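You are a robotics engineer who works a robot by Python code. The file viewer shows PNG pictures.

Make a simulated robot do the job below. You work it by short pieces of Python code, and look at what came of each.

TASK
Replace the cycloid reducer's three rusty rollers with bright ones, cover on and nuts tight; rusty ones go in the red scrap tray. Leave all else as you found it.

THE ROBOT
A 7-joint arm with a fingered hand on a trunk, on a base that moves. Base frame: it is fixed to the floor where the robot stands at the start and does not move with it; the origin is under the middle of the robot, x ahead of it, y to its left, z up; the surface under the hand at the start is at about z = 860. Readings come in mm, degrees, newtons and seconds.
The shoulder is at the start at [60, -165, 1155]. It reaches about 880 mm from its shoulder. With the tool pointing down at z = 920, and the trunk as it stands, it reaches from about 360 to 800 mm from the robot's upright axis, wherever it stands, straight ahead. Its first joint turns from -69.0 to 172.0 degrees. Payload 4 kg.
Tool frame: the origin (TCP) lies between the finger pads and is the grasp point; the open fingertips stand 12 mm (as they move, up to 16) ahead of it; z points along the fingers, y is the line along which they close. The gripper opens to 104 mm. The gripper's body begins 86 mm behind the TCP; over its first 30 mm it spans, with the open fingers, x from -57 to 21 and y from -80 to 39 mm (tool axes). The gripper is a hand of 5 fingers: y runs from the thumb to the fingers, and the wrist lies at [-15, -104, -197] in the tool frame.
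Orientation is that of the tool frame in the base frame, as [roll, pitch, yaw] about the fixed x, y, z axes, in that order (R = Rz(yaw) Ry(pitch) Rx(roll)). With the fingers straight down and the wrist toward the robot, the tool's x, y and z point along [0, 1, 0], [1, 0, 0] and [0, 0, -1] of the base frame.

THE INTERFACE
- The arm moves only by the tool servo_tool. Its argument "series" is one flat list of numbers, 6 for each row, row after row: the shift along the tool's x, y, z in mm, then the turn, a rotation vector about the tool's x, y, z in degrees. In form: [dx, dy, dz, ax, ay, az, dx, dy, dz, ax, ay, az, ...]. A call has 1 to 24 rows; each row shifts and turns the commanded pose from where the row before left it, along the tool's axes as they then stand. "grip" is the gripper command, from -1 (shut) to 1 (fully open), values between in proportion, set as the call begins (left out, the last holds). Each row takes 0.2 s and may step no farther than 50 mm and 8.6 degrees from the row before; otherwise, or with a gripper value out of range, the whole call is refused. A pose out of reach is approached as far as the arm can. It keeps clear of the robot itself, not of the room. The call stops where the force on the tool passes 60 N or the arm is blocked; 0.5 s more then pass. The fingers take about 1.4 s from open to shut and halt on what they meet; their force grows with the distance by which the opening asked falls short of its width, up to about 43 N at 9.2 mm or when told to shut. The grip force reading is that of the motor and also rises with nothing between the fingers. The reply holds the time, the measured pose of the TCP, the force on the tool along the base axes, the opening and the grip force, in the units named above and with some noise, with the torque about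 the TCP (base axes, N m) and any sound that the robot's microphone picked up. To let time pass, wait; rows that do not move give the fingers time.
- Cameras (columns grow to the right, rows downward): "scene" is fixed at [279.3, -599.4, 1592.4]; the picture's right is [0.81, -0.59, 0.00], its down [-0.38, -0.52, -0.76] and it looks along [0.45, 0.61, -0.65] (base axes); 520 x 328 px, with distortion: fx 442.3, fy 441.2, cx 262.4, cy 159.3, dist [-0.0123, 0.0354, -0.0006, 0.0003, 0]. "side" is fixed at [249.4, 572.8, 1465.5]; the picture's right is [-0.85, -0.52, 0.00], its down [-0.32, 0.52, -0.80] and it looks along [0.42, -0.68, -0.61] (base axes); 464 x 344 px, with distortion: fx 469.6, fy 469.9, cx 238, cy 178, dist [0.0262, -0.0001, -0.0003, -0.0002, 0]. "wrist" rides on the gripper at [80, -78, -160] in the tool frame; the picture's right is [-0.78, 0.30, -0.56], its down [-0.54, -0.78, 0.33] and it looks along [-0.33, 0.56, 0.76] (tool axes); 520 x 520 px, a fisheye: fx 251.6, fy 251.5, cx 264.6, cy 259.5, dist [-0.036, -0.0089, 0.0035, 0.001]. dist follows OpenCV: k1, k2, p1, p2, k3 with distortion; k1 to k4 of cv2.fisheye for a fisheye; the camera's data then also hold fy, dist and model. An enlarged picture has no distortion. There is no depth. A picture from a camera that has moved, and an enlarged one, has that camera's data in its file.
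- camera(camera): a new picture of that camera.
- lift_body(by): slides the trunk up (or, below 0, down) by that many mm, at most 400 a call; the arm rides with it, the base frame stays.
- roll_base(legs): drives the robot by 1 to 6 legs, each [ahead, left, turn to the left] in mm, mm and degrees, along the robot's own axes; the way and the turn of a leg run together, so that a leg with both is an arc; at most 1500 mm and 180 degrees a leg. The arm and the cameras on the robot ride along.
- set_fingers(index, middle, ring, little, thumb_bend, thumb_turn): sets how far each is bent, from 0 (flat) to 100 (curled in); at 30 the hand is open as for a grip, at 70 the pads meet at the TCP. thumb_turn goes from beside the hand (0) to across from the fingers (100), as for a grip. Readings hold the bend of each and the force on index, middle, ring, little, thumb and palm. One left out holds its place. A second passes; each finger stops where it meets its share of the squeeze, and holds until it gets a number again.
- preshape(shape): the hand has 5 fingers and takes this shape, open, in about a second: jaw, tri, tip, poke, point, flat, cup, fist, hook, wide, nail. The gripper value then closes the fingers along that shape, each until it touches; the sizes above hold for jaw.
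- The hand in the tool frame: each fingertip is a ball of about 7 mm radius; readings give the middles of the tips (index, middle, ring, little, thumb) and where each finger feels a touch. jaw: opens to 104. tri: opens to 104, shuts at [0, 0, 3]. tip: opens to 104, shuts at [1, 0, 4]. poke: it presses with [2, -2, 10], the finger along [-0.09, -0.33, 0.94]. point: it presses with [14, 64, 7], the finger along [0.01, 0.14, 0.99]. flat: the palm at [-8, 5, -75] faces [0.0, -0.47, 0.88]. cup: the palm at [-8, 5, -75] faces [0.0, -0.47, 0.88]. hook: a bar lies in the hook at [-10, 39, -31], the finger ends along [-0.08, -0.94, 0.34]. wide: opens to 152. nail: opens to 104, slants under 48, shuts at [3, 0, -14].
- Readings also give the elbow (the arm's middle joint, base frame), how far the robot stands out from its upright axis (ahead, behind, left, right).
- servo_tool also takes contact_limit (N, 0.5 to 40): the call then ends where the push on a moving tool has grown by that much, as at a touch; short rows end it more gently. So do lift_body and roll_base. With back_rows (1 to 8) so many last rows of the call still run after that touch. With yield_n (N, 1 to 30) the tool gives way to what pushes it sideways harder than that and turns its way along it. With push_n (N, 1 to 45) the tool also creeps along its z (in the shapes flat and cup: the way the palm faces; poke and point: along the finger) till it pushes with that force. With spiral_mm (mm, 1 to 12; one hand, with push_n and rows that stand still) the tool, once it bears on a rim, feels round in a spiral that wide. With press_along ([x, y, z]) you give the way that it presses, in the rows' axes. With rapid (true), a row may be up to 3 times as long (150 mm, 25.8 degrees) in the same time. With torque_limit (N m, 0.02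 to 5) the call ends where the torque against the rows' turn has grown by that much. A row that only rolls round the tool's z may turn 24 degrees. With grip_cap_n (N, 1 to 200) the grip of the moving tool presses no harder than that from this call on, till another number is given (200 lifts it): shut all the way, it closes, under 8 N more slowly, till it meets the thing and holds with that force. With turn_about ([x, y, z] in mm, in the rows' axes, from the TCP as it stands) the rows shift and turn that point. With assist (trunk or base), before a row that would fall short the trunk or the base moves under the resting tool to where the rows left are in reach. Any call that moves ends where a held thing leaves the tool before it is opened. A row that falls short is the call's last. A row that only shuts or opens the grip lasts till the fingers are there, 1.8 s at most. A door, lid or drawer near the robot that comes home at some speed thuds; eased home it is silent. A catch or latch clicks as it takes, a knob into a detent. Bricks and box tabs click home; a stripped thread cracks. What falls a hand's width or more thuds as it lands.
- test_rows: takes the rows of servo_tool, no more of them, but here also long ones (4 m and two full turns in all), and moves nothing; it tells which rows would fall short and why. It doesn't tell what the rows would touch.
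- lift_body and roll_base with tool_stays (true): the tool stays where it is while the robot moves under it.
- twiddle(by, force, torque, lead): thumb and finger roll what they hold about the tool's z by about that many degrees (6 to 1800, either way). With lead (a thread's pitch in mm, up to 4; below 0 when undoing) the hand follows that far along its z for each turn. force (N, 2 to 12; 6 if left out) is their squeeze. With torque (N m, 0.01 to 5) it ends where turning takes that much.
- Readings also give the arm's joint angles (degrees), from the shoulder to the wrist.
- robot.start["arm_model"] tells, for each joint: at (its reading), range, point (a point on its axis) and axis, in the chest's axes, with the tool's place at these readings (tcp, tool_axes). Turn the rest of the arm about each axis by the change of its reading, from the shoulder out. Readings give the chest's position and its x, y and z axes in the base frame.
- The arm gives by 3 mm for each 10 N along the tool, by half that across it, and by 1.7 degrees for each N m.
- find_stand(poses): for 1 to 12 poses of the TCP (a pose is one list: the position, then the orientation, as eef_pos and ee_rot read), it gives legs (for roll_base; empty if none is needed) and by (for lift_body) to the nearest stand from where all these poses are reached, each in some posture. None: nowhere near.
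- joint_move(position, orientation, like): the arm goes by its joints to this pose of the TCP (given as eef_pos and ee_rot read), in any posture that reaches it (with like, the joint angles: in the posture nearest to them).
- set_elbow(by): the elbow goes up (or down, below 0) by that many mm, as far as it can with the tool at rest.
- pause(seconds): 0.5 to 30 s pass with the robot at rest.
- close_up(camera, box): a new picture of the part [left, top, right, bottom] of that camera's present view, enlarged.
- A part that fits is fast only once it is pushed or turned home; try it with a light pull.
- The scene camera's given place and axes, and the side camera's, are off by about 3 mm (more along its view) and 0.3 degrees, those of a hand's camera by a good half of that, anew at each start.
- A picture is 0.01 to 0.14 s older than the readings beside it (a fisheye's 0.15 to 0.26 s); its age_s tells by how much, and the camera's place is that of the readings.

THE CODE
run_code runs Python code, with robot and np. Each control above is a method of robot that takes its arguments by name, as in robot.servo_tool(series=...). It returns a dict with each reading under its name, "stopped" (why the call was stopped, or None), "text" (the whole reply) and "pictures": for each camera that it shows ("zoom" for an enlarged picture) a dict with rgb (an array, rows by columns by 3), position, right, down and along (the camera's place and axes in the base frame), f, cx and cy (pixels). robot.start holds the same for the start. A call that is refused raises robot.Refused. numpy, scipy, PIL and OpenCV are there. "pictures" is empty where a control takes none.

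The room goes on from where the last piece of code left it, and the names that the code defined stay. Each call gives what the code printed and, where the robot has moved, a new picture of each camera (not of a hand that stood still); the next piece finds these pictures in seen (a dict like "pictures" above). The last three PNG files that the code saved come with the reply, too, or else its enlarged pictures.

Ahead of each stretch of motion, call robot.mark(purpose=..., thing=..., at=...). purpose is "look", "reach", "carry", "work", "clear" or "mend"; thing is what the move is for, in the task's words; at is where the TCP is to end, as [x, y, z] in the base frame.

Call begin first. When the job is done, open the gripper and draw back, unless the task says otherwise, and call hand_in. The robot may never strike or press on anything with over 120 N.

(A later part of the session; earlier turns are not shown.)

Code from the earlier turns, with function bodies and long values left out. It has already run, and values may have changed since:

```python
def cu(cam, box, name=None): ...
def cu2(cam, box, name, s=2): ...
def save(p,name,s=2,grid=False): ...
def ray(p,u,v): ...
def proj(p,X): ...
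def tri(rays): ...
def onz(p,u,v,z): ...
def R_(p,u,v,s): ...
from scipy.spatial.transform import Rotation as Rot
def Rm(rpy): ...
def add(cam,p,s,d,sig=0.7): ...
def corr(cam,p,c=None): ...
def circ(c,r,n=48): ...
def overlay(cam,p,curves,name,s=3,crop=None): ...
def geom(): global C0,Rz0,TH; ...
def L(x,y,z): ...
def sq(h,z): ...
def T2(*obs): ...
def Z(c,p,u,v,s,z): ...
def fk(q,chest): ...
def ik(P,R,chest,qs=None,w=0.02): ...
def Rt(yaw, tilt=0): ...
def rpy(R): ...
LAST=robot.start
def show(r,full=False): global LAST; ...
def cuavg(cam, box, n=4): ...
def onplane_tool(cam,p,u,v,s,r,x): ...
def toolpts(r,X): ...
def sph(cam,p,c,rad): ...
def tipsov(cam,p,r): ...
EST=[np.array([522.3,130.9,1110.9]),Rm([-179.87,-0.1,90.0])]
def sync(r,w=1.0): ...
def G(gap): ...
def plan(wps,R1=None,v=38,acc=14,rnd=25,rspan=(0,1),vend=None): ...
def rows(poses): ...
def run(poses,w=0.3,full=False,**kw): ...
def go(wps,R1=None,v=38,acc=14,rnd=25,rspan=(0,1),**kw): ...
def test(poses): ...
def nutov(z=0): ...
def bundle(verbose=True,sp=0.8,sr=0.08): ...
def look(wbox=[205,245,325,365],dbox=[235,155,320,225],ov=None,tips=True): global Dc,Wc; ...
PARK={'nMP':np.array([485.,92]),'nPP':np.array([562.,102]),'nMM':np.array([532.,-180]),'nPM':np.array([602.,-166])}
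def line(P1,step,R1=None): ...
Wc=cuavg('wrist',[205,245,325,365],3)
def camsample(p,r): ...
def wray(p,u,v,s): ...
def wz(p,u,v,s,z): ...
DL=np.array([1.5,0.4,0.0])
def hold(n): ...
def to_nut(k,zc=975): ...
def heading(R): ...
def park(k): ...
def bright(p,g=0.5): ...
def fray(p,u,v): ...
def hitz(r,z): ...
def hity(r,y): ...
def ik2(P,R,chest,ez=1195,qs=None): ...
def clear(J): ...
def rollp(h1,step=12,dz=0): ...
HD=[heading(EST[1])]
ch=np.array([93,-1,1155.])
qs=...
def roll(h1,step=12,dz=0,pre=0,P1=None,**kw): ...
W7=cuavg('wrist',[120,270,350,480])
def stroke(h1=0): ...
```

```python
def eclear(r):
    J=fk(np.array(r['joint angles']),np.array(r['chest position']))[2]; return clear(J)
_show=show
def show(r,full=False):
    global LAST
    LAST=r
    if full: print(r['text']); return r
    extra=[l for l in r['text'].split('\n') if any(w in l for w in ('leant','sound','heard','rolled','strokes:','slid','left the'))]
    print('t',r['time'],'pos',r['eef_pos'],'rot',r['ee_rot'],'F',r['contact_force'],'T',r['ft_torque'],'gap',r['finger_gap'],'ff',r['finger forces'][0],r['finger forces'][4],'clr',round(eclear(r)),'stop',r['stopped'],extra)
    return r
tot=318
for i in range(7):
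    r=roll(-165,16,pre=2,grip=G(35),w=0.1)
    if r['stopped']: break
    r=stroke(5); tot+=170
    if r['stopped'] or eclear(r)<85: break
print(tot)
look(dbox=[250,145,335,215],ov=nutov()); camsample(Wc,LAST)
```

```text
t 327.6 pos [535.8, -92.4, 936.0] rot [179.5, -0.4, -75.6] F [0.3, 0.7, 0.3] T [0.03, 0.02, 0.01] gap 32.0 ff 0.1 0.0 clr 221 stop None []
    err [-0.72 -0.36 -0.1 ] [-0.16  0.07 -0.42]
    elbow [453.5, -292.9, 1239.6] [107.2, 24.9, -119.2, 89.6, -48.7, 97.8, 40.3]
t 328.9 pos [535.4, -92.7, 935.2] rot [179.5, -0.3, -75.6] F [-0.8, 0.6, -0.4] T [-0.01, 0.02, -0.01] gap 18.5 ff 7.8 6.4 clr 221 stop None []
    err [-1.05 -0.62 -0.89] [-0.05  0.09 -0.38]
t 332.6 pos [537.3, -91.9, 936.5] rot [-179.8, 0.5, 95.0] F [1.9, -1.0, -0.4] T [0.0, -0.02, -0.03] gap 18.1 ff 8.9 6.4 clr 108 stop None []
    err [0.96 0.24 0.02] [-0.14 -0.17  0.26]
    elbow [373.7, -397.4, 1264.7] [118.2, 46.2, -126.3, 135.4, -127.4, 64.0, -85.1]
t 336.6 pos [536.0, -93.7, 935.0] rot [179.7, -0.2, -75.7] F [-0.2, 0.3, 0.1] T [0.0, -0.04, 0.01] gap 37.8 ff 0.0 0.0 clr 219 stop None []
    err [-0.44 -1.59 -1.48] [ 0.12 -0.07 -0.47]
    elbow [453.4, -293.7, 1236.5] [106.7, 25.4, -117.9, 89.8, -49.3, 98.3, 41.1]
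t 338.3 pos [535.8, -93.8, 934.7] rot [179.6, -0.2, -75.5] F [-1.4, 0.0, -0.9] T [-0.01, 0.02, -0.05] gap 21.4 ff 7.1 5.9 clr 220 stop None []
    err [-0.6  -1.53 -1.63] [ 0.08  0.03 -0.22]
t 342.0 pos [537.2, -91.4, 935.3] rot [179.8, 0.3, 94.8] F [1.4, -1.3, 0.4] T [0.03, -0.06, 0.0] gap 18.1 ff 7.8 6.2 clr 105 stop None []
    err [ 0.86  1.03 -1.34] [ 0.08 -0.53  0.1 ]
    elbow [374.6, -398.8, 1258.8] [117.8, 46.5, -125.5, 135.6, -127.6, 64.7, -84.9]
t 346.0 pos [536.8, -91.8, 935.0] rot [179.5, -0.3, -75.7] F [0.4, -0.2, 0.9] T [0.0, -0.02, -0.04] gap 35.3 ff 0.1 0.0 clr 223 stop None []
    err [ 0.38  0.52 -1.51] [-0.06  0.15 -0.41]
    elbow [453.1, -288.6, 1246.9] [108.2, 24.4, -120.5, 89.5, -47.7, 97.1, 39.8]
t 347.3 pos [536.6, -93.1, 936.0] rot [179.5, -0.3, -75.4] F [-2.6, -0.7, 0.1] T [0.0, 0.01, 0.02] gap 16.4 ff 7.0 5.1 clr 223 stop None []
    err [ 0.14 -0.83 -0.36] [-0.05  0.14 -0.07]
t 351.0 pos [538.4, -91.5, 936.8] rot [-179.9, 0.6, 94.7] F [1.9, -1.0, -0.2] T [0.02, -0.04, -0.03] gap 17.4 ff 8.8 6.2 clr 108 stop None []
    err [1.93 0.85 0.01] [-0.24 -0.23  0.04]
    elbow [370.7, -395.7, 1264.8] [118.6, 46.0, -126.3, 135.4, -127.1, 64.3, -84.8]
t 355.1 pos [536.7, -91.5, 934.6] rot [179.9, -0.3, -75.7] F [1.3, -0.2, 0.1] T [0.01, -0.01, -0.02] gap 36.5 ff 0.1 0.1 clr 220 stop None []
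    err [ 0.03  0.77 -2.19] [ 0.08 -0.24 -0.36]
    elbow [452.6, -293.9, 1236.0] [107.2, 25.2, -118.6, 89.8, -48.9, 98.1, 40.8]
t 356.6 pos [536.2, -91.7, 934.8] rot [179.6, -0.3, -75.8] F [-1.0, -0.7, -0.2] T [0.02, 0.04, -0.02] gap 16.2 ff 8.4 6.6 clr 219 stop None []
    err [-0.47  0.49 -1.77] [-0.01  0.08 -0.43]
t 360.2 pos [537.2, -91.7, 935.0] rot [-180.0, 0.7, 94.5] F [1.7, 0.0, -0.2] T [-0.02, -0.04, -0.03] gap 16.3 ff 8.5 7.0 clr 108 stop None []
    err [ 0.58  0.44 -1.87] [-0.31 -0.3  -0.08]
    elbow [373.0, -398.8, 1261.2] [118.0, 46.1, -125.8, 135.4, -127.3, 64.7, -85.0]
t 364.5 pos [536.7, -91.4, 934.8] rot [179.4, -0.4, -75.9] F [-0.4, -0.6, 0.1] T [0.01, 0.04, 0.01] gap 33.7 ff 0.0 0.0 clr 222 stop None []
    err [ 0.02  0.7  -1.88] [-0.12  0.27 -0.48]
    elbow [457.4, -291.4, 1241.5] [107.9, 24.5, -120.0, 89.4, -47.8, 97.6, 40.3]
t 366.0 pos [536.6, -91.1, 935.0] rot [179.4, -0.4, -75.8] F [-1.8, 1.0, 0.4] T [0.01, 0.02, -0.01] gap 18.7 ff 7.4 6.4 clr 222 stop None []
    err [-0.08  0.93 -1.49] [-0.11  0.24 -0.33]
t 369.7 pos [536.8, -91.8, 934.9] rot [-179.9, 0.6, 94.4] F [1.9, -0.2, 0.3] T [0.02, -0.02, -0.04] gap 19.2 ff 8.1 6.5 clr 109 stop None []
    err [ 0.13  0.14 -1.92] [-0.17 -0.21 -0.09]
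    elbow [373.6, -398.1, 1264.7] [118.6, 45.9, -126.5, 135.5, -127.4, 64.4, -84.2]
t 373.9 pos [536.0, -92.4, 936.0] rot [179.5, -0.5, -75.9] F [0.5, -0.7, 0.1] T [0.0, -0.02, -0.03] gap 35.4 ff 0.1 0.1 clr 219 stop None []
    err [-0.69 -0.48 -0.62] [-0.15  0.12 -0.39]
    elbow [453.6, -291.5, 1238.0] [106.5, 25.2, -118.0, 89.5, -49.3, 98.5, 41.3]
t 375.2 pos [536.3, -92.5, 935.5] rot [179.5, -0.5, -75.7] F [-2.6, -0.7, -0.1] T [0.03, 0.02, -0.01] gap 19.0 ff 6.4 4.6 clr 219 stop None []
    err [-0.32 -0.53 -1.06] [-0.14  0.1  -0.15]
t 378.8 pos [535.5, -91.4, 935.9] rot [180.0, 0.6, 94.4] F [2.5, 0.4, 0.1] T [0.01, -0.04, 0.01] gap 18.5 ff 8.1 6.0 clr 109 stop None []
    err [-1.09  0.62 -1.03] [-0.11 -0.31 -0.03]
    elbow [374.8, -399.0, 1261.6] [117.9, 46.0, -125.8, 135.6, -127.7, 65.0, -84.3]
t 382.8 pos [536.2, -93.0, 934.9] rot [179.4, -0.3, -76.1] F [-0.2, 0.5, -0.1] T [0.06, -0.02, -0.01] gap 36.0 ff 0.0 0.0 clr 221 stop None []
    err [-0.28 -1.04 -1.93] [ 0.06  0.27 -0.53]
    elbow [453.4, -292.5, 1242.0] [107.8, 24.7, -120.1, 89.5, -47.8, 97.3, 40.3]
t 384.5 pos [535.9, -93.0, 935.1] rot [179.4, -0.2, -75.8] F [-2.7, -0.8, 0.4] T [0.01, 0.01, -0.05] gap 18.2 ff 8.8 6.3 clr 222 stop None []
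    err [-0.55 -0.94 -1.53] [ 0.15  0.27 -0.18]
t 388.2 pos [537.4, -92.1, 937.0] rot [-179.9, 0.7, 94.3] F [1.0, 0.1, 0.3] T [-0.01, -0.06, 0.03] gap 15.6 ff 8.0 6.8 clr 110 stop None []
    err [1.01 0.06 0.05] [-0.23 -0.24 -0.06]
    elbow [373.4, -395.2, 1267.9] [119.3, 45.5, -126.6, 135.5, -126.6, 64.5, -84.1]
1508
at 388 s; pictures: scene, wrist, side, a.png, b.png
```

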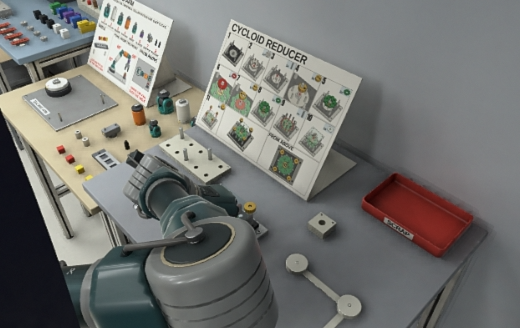

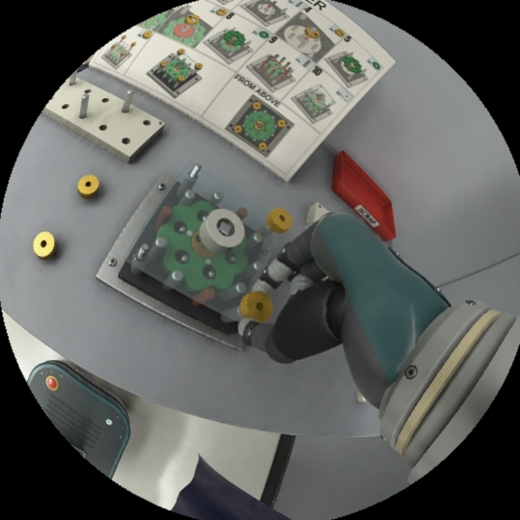

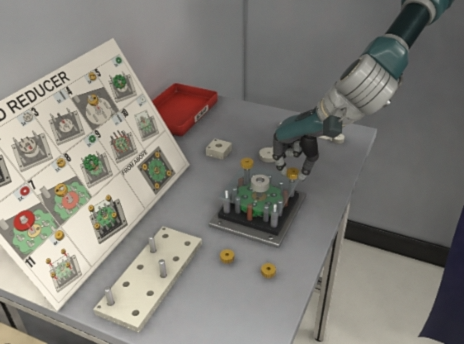

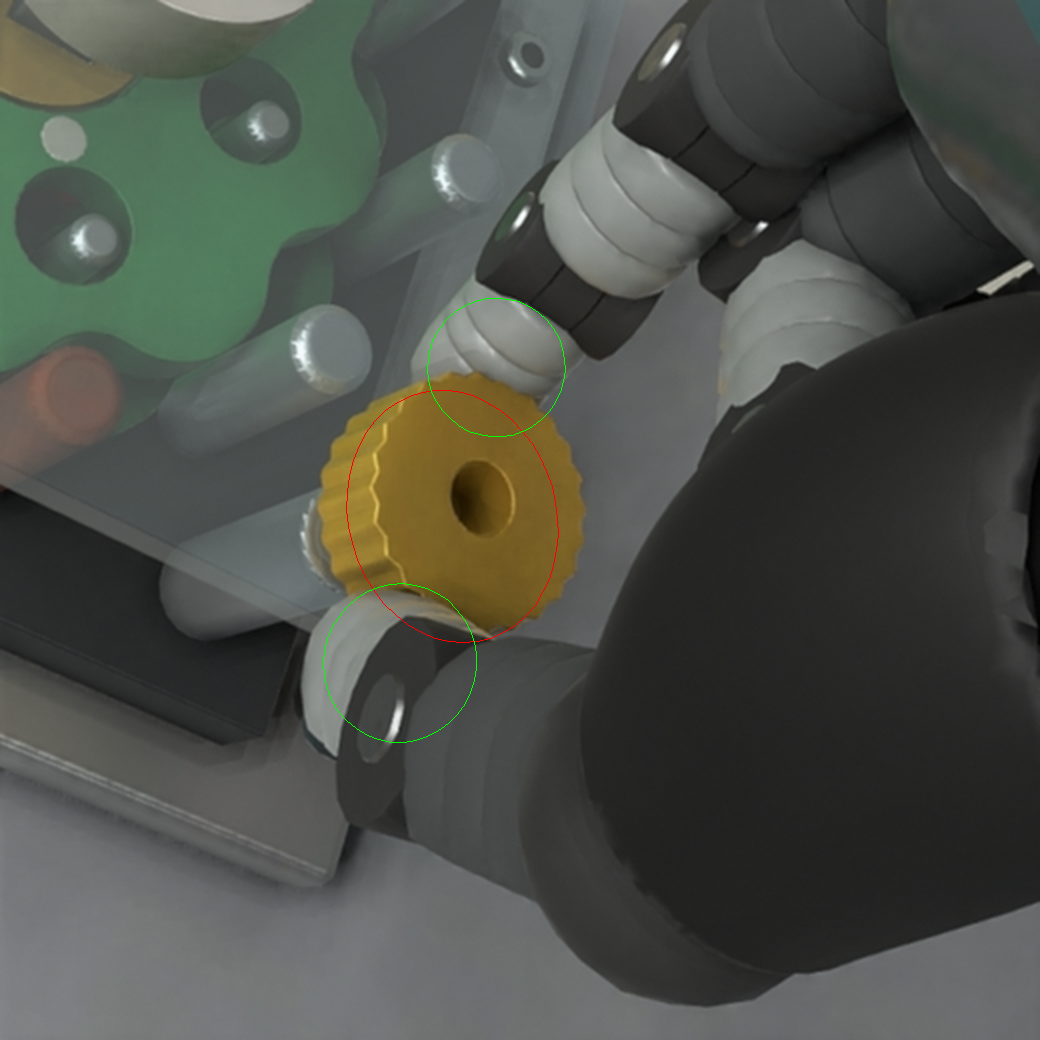

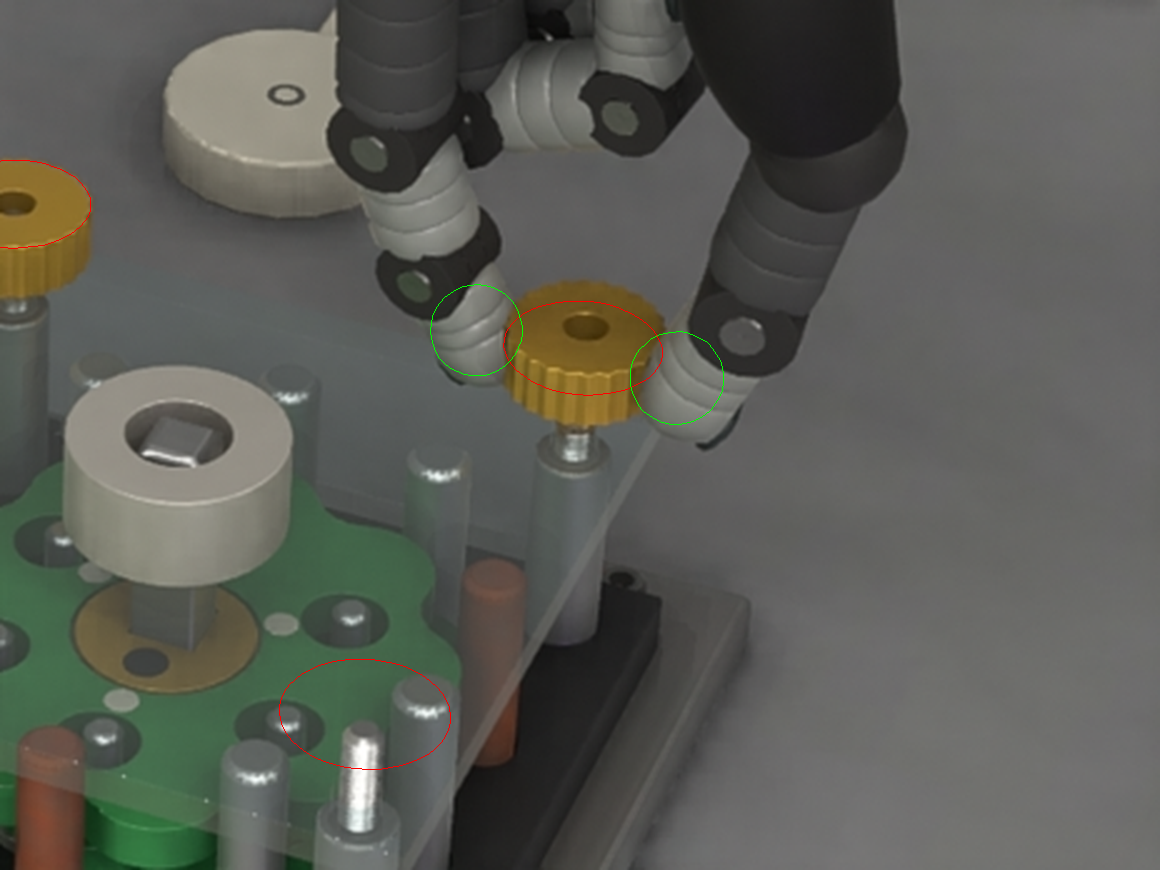

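```python
def rows(poses):
    P,R=EST[0].copy(),EST[1].copy(); out=[]
    for Pn,Rn in poses:
        d=np.round(R.T@(Pn-P),1); a=np.round(np.degrees(Rot.from_matrix(R.T@Rn).as_rotvec()),1)
        out+=list(d)+list(a); P=P+R@d; R=R@Rot.from_rotvec(np.radians(a)).as_matrix()
    return [float(x) for x in out]
EST[0]=np.array([536.5,-92.0,935.7]); EST[1]=Rm([-179.9,0.6,94.3]); HD[0]=4.3
r=roll(-165,16,pre=2,dz=3.6,grip=G(35),w=0.1)
r=stroke(5)
r=run(line(EST[0]+[0,0,9],3),contact_limit=3)
look(dbox=[250,145,335,215],ov=nutov()); camsample(Wc,LAST)
```

```text
t 392.2 pos [536.4, -92.5, 939.1] rot [179.4, -0.3, -75.3] F [0.2, 0.0, -0.1] T [-0.01, 0.0, 0.02] gap 35.9 ff 0.0 0.1 clr 220 stop None []
    err [-0.1 -0.5 -0.2] [ 0.16  0.45 -0.3 ]
    elbow [452.9, -292.7, 1241.7] [107.4, 25.1, -118.1, 89.6, -48.7, 99.0, 40.7]
t 393.7 pos [536.4, -92.4, 939.0] rot [179.4, -0.2, -75.2] F [-0.5, -0.9, 0.4] T [0.02, 0.02, 0.02] gap 18.0 ff 8.0 7.4 clr 220 stop None []
    err [-0.09 -0.35 -0.28] [ 0.24  0.43 -0.17]
t 397.3 pos [536.6, -92.1, 939.2] rot [-179.9, 0.6, 94.7] F [2.4, -0.2, 0.3] T [-0.03, -0.05, -0.01] gap 16.5 ff 7.7 6.3 clr 108 stop None []
    err [ 0.12 -0.02 -0.52] [-0.04 -0.09 -0.25]
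    elbow [370.4, -397.5, 1264.2] [118.5, 46.2, -125.5, 135.5, -126.5, 64.7, -85.5]
t 398.4 pos [536.9, -93.3, 948.6] rot [-179.9, 0.5, 94.6] F [-0.3, 0.2, -0.4] T [-0.02, -0.03, 0.0] gap 16.5 ff 7.0 7.1 clr 104 stop None []
    err [ 0.41 -1.21 -0.07] [ 0.06 -0.08 -0.33]
at 398 s; pictures: scene, wrist, side, a.png, b.png
```

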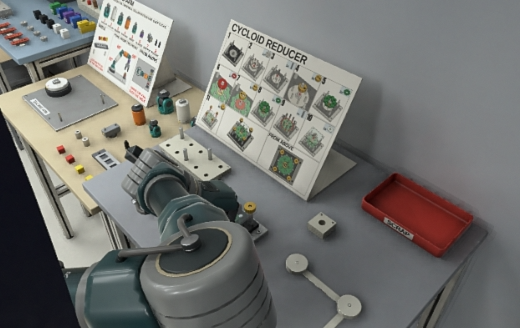

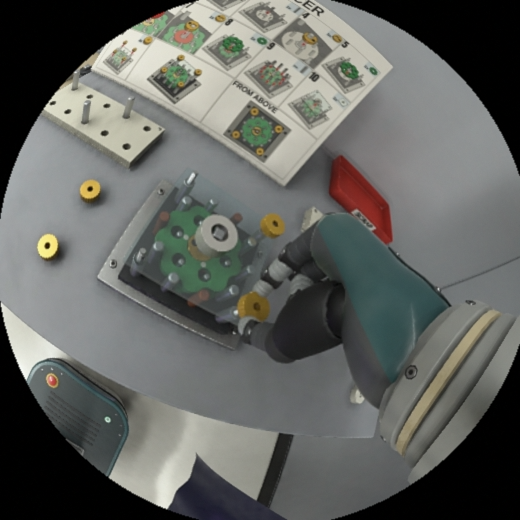

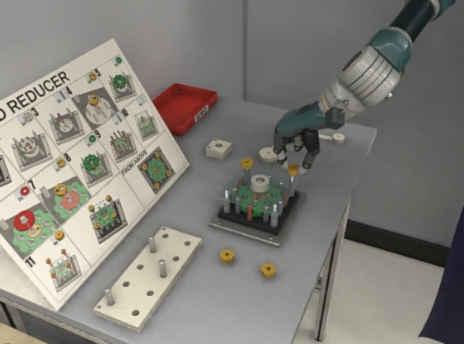

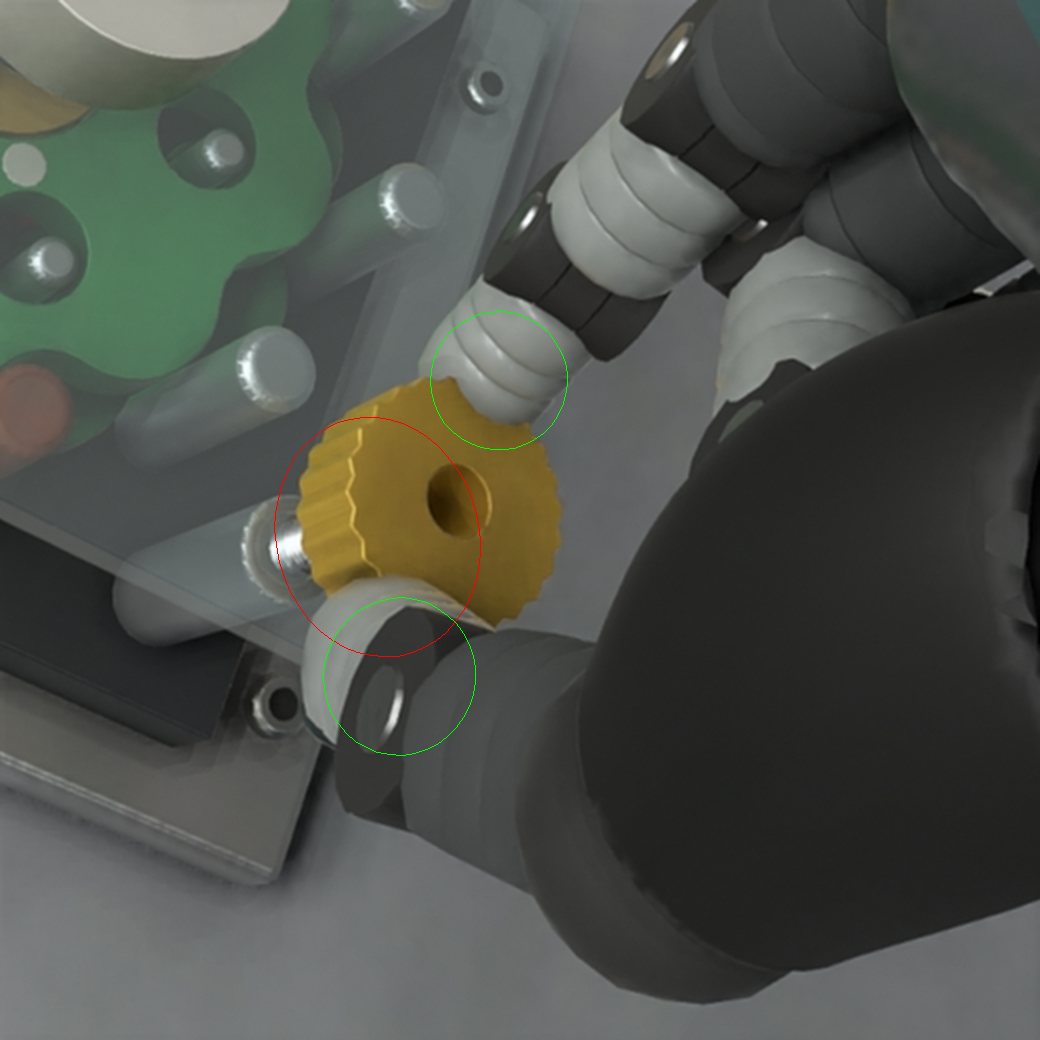

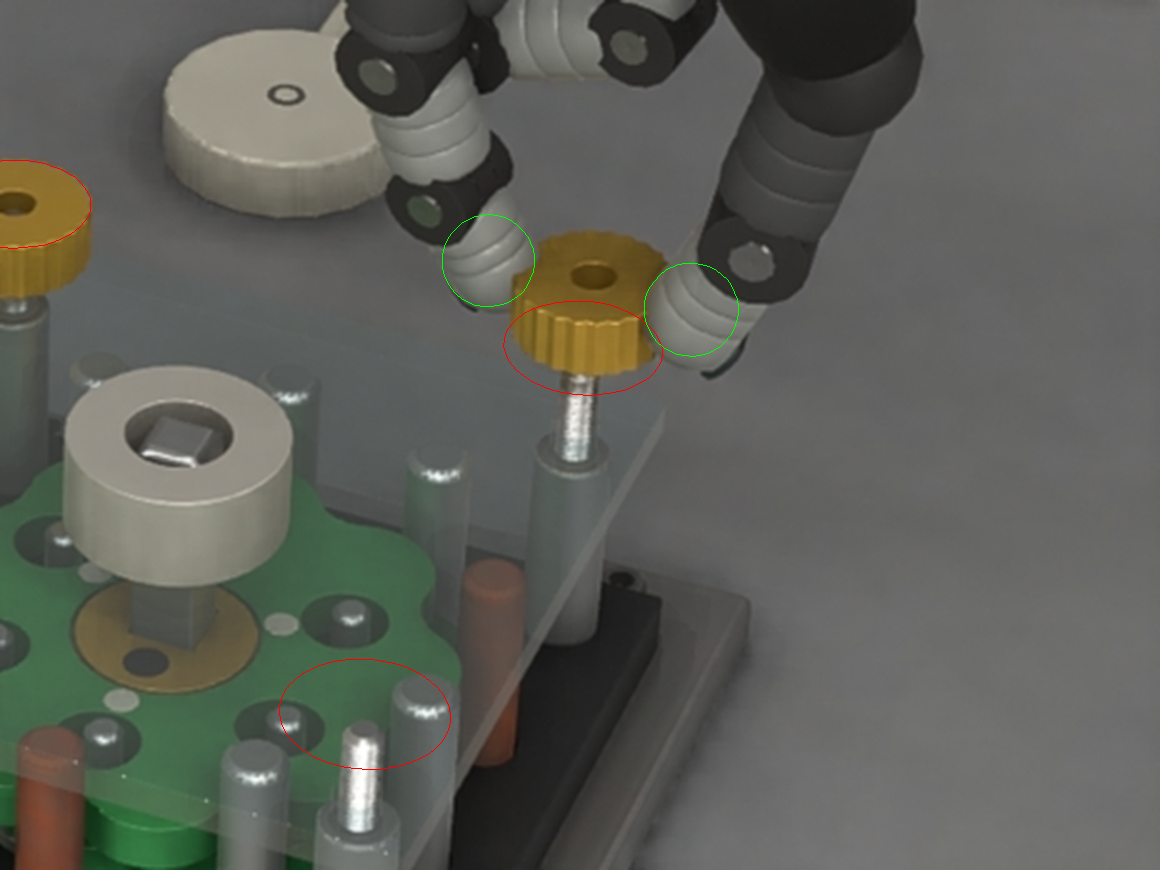

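```python
def UV(u,v): return (C0+DL+Rz0@[u,v,0])[:2]
PARK['nMM']=UV(-74,180); PARK['nPM']=UV(3,180); print(PARK)
if park('nMM'):
    r=to_nut('nPM')
    look(dbox=[205,130,290,200],ov=nutov()); camsample(Wc,LAST)
```

```text
{'nMP': array([486. ,  91.2, 875.5]), 'nPP': array([562.32, 101.38, 873.2 ]), 'nMM': array([480.45, 130.29]), 'nPM': array([556.81, 140.17])}
t 401.6 pos [481.5, 130.9, 882.6] rot [-179.9, 0.2, 104.8] F [0.0, 0.1, -0.2] T [-0.02, 0.0, 0.0] gap 17.7 ff 7.4 7.6 clr 295 stop None []
    err [1.05 0.61 1.6 ] [ 0.34  0.03 -0.2 ]
t 403.3 pos [480.9, 130.6, 873.6] rot [-179.9, 0.2, 104.8] F [0.5, 0.0, -0.4] T [0.02, -0.02, -0.01] gap 17.7 ff 8.0 7.9 clr 295 stop stopped in row 6: the force on the tool changed by as much as was asked; the commanded pose now lies on the row's line, as far along as the tool got []
    err [0.14 0.13 3.6 ] [ 0.24  0.02 -0.14]
t 405.2 pos [480.9, 132.1, 874.3] rot [-179.9, 0.2, 104.8] F [-0.7, 0.3, 0.4] T [0.03, 0.0, 0.02] gap 39.0 ff 0.0 0.1 clr 295 stop None []
    err [0.09 1.59 0.7 ] [ 0.24  0.02 -0.14]
t 408.9 pos [629.7, -78.6, 935.3] rot [-179.8, 0.1, 104.9] F [-0.3, 0.2, 1.0] T [0.01, 0.0, -0.01] gap 39.4 ff 0.1 0.0 clr 130 stop None []
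    err [0.27 0.6  0.  ] [-0.15  0.17 -0.1 ]
at 409 s; pictures: scene, wrist, side, a.png, b.png
```

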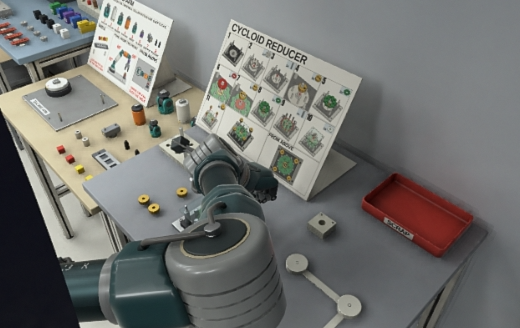

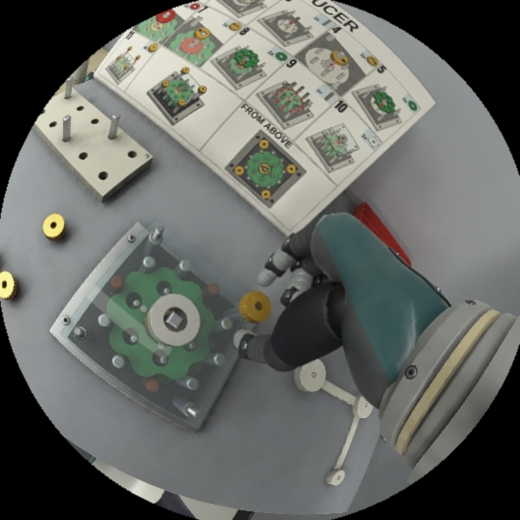

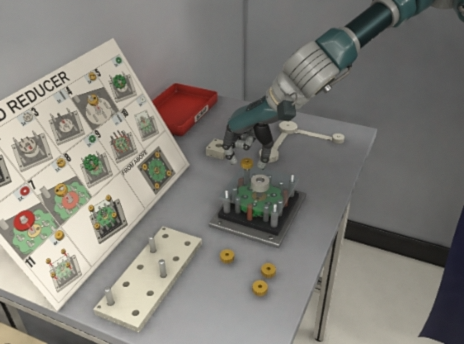

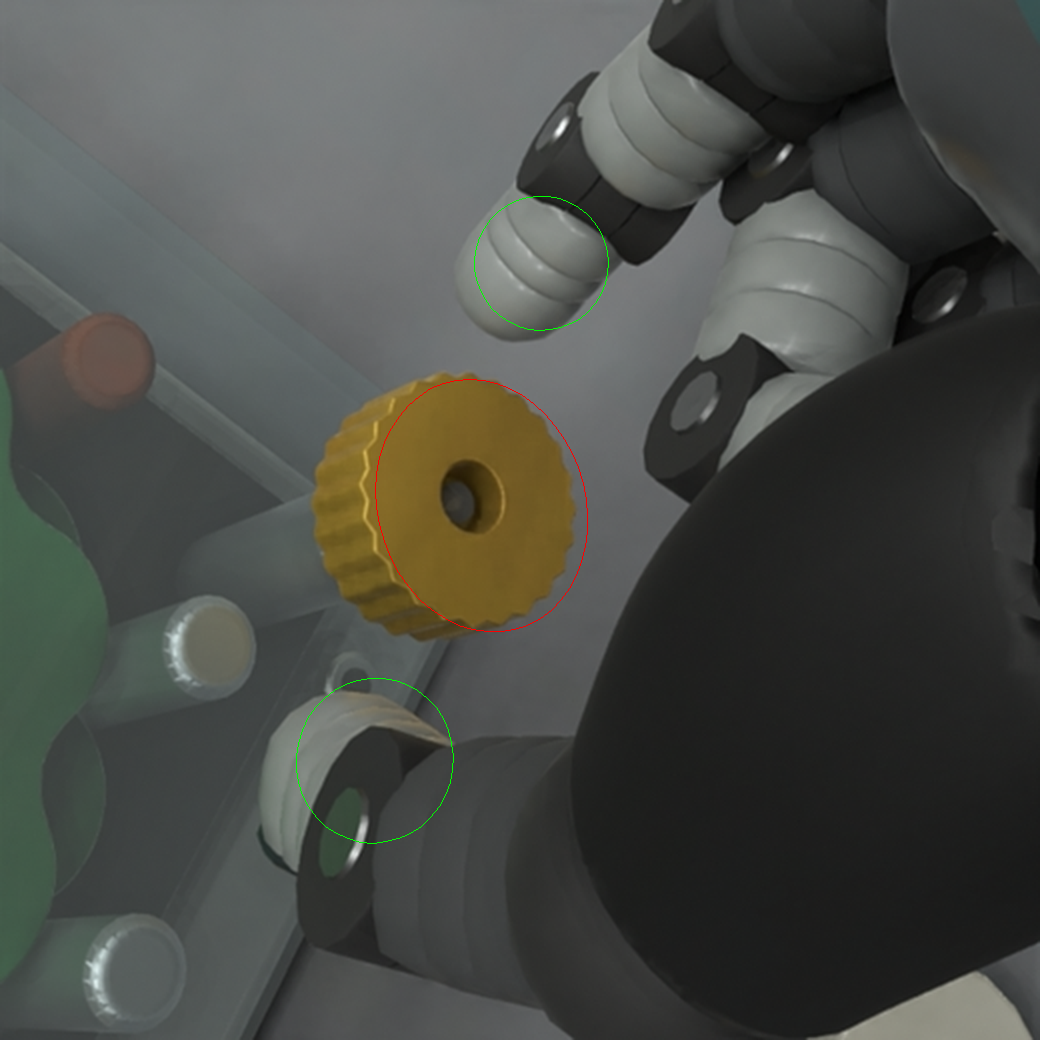

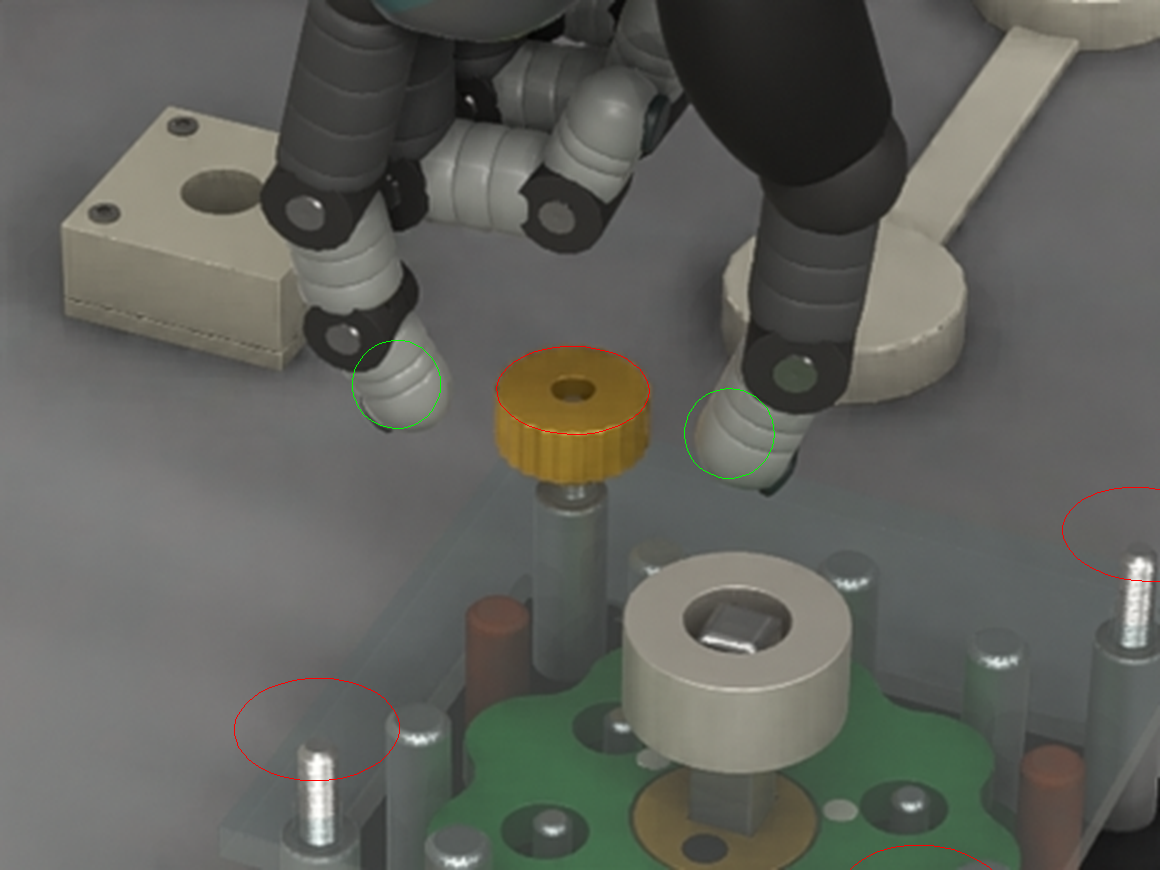

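```python
robot.mark(purpose='work',thing='nut (far right): unscrew by wrist strokes',at=[629.5,-79.0,945])
HD[0]=15
_run=run
def run(poses,w=0.3,full=False,**kw):
    r=None
    while poses:
        part,poses=poses[:24],poses[24:]
        r=robot.servo_tool(series=rows(part),**kw); show(r,full)
        EST[0],EST[1]=part[-1][0].copy(),part[-1][1].copy()
        e=np.array(r['eef_pos'])-EST[0]
        if VERB: print('    err',e,np.degrees(Rot.from_matrix(Rm(r['ee_rot'])@EST[1].T).as_rotvec()))
        if r['stopped'] or 'push_n' in kw or 'yield_n' in kw: sync(r); break
        sync(r,w)
    return r
VERB=False
def roll(h1,step=12,dz=0,pre=0,P1=None,**kw):
    ps=rollp(h1,step,dz)
    if P1 is not None:
        d=np.array(P1)-ps[-1][0]; dR=Rot.from_matrix(Rt(h1)@ps[-1][1].T).as_rotvec(); n=len(ps)
        ps=[(P+d*(i+1)/n,Rot.from_rotvec(dR*(i+1)/n).as_matrix()@R) for i,(P,R) in enumerate(ps)]
    r=run(hold(pre)+ps,**kw); HD[0]=h1
    if r['stopped']: HD[0]=h1+((heading(EST[1])-h1+180)%360-180)
    return r
test(rollp(-165,16))
for i in range(2):
    r=roll(-165,16,pre=0 if i==0 else 2,grip=G(35),w=0.1)
    if r['stopped']: break
    r=stroke(20)
    if r['stopped'] or eclear(r)<85: break
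look(dbox=[205,130,290,200],ov=nutov()); camsample(Wc,LAST)
```

```text
every row is in reach
fingertips at the last pose, as now bent (base frame): [[604.0, -86.0, 931.0], [631.0, -69.0, 983.0], [630.0, -53.0, 990.0], [629.0, -42.0, 997.0], [657.0, -72.0, 932.0]]
t 412.0 pos [630.3, -79.4, 935.2] rot [179.8, -0.1, -75.1] F [0.1, 0.4, 0.4] T [-0.03, -0.02, 0.02] gap 33.7 ff 0.0 0.0 clr 265 stop None []
t 413.5 pos [630.0, -79.8, 935.0] rot [179.8, 0.1, -74.7] F [-2.1, -1.2, 0.7] T [-0.01, 0.03, -0.01] gap 18.7 ff 8.2 6.6 clr 265 stop None []
t 417.4 pos [630.4, -79.4, 935.5] rot [179.9, 0.1, 110.4] F [0.1, -2.1, -0.2] T [-0.01, 0.03, -0.05] gap 17.6 ff 6.6 7.1 clr 130 stop None []
t 421.8 pos [628.8, -78.9, 936.1] rot [179.7, 0.0, -75.2] F [-0.1, -0.1, -0.5] T [0.0, -0.03, -0.04] gap 35.3 ff 0.1 0.0 clr 264 stop None []
t 423.1 pos [628.2, -78.9, 936.0] rot [179.7, 0.0, -75.0] F [-2.4, 0.2, -0.2] T [-0.01, 0.04, 0.0] gap 18.3 ff 7.5 5.1 clr 264 stop None []
t 427.0 pos [631.2, -80.2, 936.8] rot [179.9, 0.1, 110.1] F [3.2, -1.4, 0.8] T [0.03, -0.02, -0.03] gap 15.5 ff 7.9 6.3 clr 128 stop None []
at 427 s; pictures: scene, wrist, side, a.png, b.png
```

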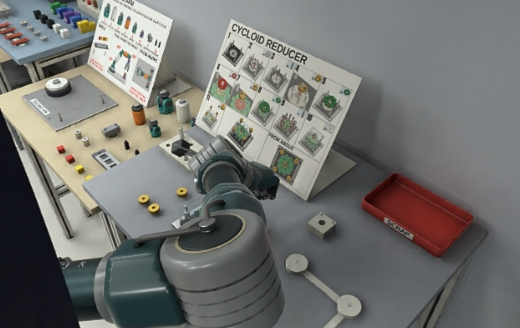

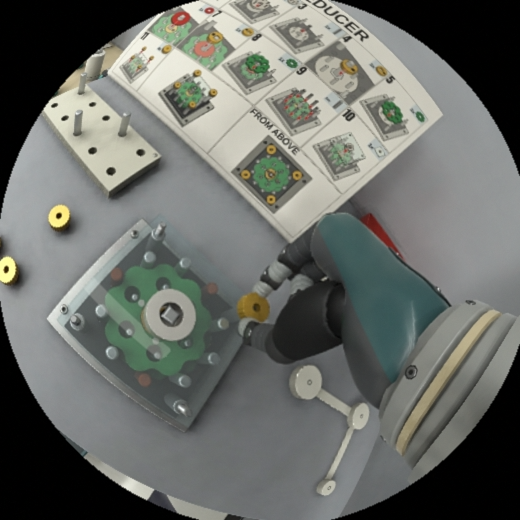

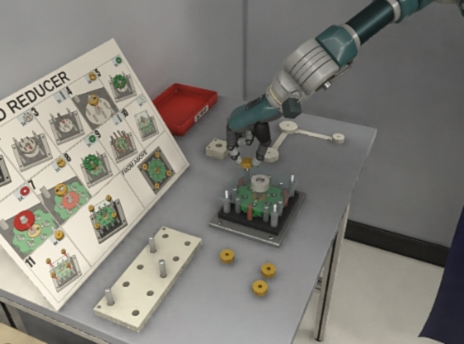

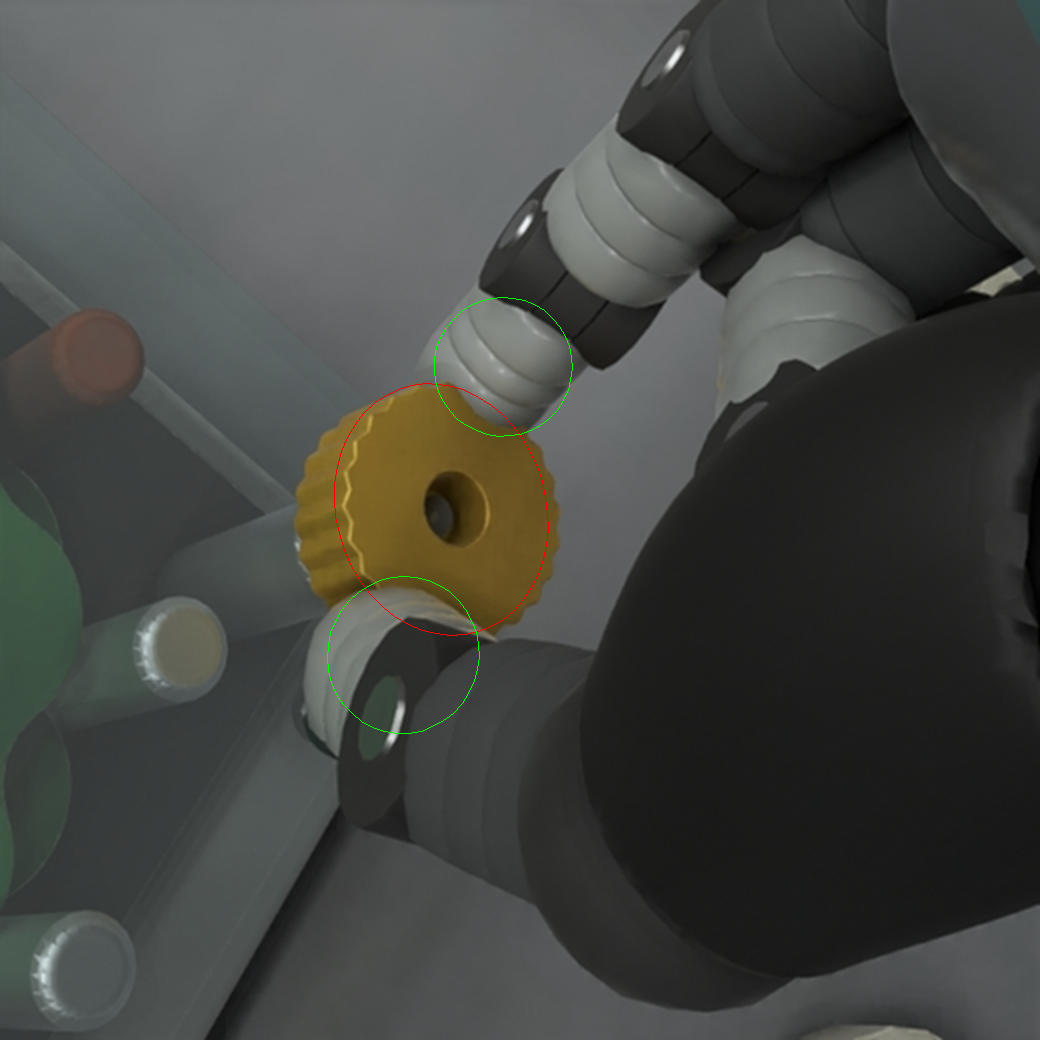

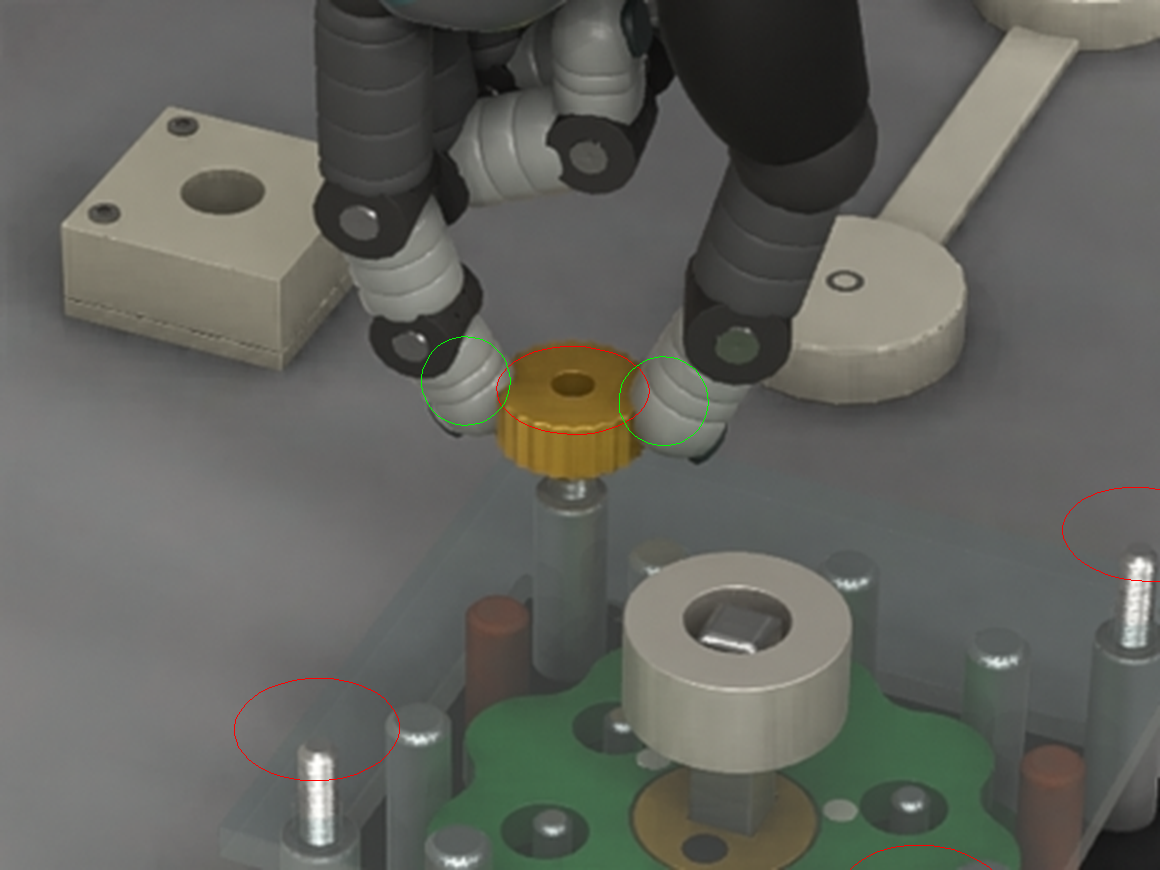

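```python
for i in range(7):
    r=roll(-165,16,pre=2,grip=G(35),w=0.1)
    if r['stopped']: break
    r=stroke(20)
    if r['stopped'] or eclear(r)<85: break
if not r['stopped']: r=run(line(EST[0]+[0,0,9],3),contact_limit=3)
look(dbox=[205,130,290,200],ov=nutov()); camsample(Wc,LAST)
```

```text
t 431.7 pos [630.3, -78.9, 936.9] rot [180.0, 0.1, -75.0] F [-0.1, -0.4, -0.4] T [0.03, 0.06, -0.02] gap 36.2 ff 0.1 0.0 clr 264 stop None []
t 433.4 pos [629.1, -79.1, 936.1] rot [180.0, 0.1, -74.9] F [-2.2, -1.0, -0.8] T [0.02, 0.02, -0.02] gap 18.5 ff 8.2 5.8 clr 264 stop None []
t 437.3 pos [630.3, -79.4, 936.6] rot [179.7, -0.1, 109.9] F [2.2, -2.2, -0.1] T [-0.02, -0.03, -0.03] gap 17.7 ff 7.2 5.9 clr 126 stop None []
t 441.6 pos [630.5, -79.0, 936.6] rot [179.7, 0.2, -75.2] F [-0.4, 0.5, 0.5] T [-0.01, 0.04, 0.0] gap 33.0 ff 0.1 0.0 clr 262 stop None []
t 443.1 pos [630.3, -79.0, 936.3] rot [179.7, 0.1, -75.0] F [-1.3, -0.6, 0.9] T [0.02, 0.02, -0.01] gap 14.8 ff 8.6 7.3 clr 262 stop None []
t 447.0 pos [630.3, -79.8, 936.9] rot [179.9, 0.1, 109.9] F [-0.1, -2.4, -1.2] T [0.01, 0.02, -0.01] gap 14.6 ff 7.2 8.4 clr 124 stop None []
t 451.5 pos [629.1, -79.5, 936.9] rot [179.8, -0.1, -75.0] F [-0.1, 0.9, -0.2] T [0.0, -0.02, 0.03] gap 32.7 ff 0.0 0.0 clr 265 stop None []
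t 453.0 pos [628.5, -80.9, 937.0] rot [179.8, -0.1, -74.8] F [-1.6, -0.6, -0.2] T [0.03, 0.04, 0.02] gap 12.8 ff 9.3 6.9 clr 265 stop None []
t 456.9 pos [630.7, -80.6, 937.3] rot [179.9, 0.2, 110.2] F [2.1, -1.9, 0.3] T [0.0, -0.05, 0.01] gap 12.9 ff 8.7 7.3 clr 126 stop None []
t 461.2 pos [630.4, -80.8, 937.8] rot [-180.0, 0.3, -75.2] F [-0.3, 0.8, -1.2] T [0.02, -0.01, 0.01] gap 35.0 ff 0.0 0.0 clr 262 stop None []
t 463.4 pos [628.7, -80.0, 937.2] rot [179.8, 0.2, -74.8] F [-2.3, -0.1, 0.3] T [-0.01, -0.01, 0.02] gap 18.1 ff 7.4 6.1 clr 262 stop None []
t 467.2 pos [629.8, -79.6, 938.4] rot [-179.8, 0.2, 110.0] F [0.9, -2.7, -0.7] T [-0.02, -0.02, 0.0] gap 18.1 ff 7.0 6.5 clr 125 stop None []
t 471.5 pos [629.4, -79.4, 939.4] rot [179.8, -0.1, -75.2] F [1.3, 0.5, 0.3] T [-0.01, 0.03, 0.04] gap 35.4 ff 0.0 0.1 clr 264 stop None []
t 473.2 pos [628.2, -79.9, 938.7] rot [179.6, 0.1, -74.9] F [-3.3, -0.6, 0.7] T [-0.03, 0.0, 0.04] gap 15.8 ff 8.9 5.9 clr 265 stop None []
t 477.0 pos [629.9, -80.2, 939.7] rot [180.0, 0.3, 110.1] F [1.7, -0.7, 0.2] T [-0.03, -0.03, -0.01] gap 15.8 ff 7.8 6.4 clr 127 stop None []
t 481.3 pos [630.3, -79.5, 938.6] rot [179.9, 0.2, -75.2] F [0.4, -0.7, -0.6] T [-0.01, 0.0, 0.01] gap 36.5 ff 0.1 0.0 clr 263 stop None []
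t 483.0 pos [630.0, -79.4, 938.2] rot [179.9, 0.1, -74.9] F [-1.8, -0.2, -0.3] T [-0.01, 0.01, 0.02] gap 17.5 ff 8.6 6.6 clr 262 stop None []
t 486.9 pos [631.0, -80.1, 939.3] rot [179.8, 0.0, 110.0] F [-0.1, -3.8, -0.2] T [-0.04, 0.01, -0.03] gap 18.1 ff 6.3 7.6 clr 126 stop None []
t 491.4 pos [630.3, -79.9, 939.3] rot [179.8, -0.1, -75.1] F [0.7, -0.9, -0.3] T [0.0, 0.0, 0.0] gap 34.2 ff 0.0 0.0 clr 265 stop None []
t 492.9 pos [628.1, -80.1, 938.9] rot [179.9, 0.0, -75.0] F [-1.9, -1.1, -0.1] T [0.01, 0.01, 0.04] gap 15.8 ff 9.0 6.5 clr 265 stop None []
t 496.9 pos [630.2, -80.3, 940.1] rot [179.9, 0.1, 110.0] F [1.6, -1.6, 0.9] T [0.01, -0.05, 0.04] gap 15.7 ff 7.9 6.9 clr 126 stop None []
t 497.9 pos [629.8, -78.1, 947.2] rot [-179.9, 0.0, 110.0] F [-0.4, -0.9, -0.9] T [0.01, 0.01, 0.04] gap 15.8 ff 7.5 7.5 clr 123 stop None []
at 498 s; pictures: scene, wrist, side, a.png, b.png
```

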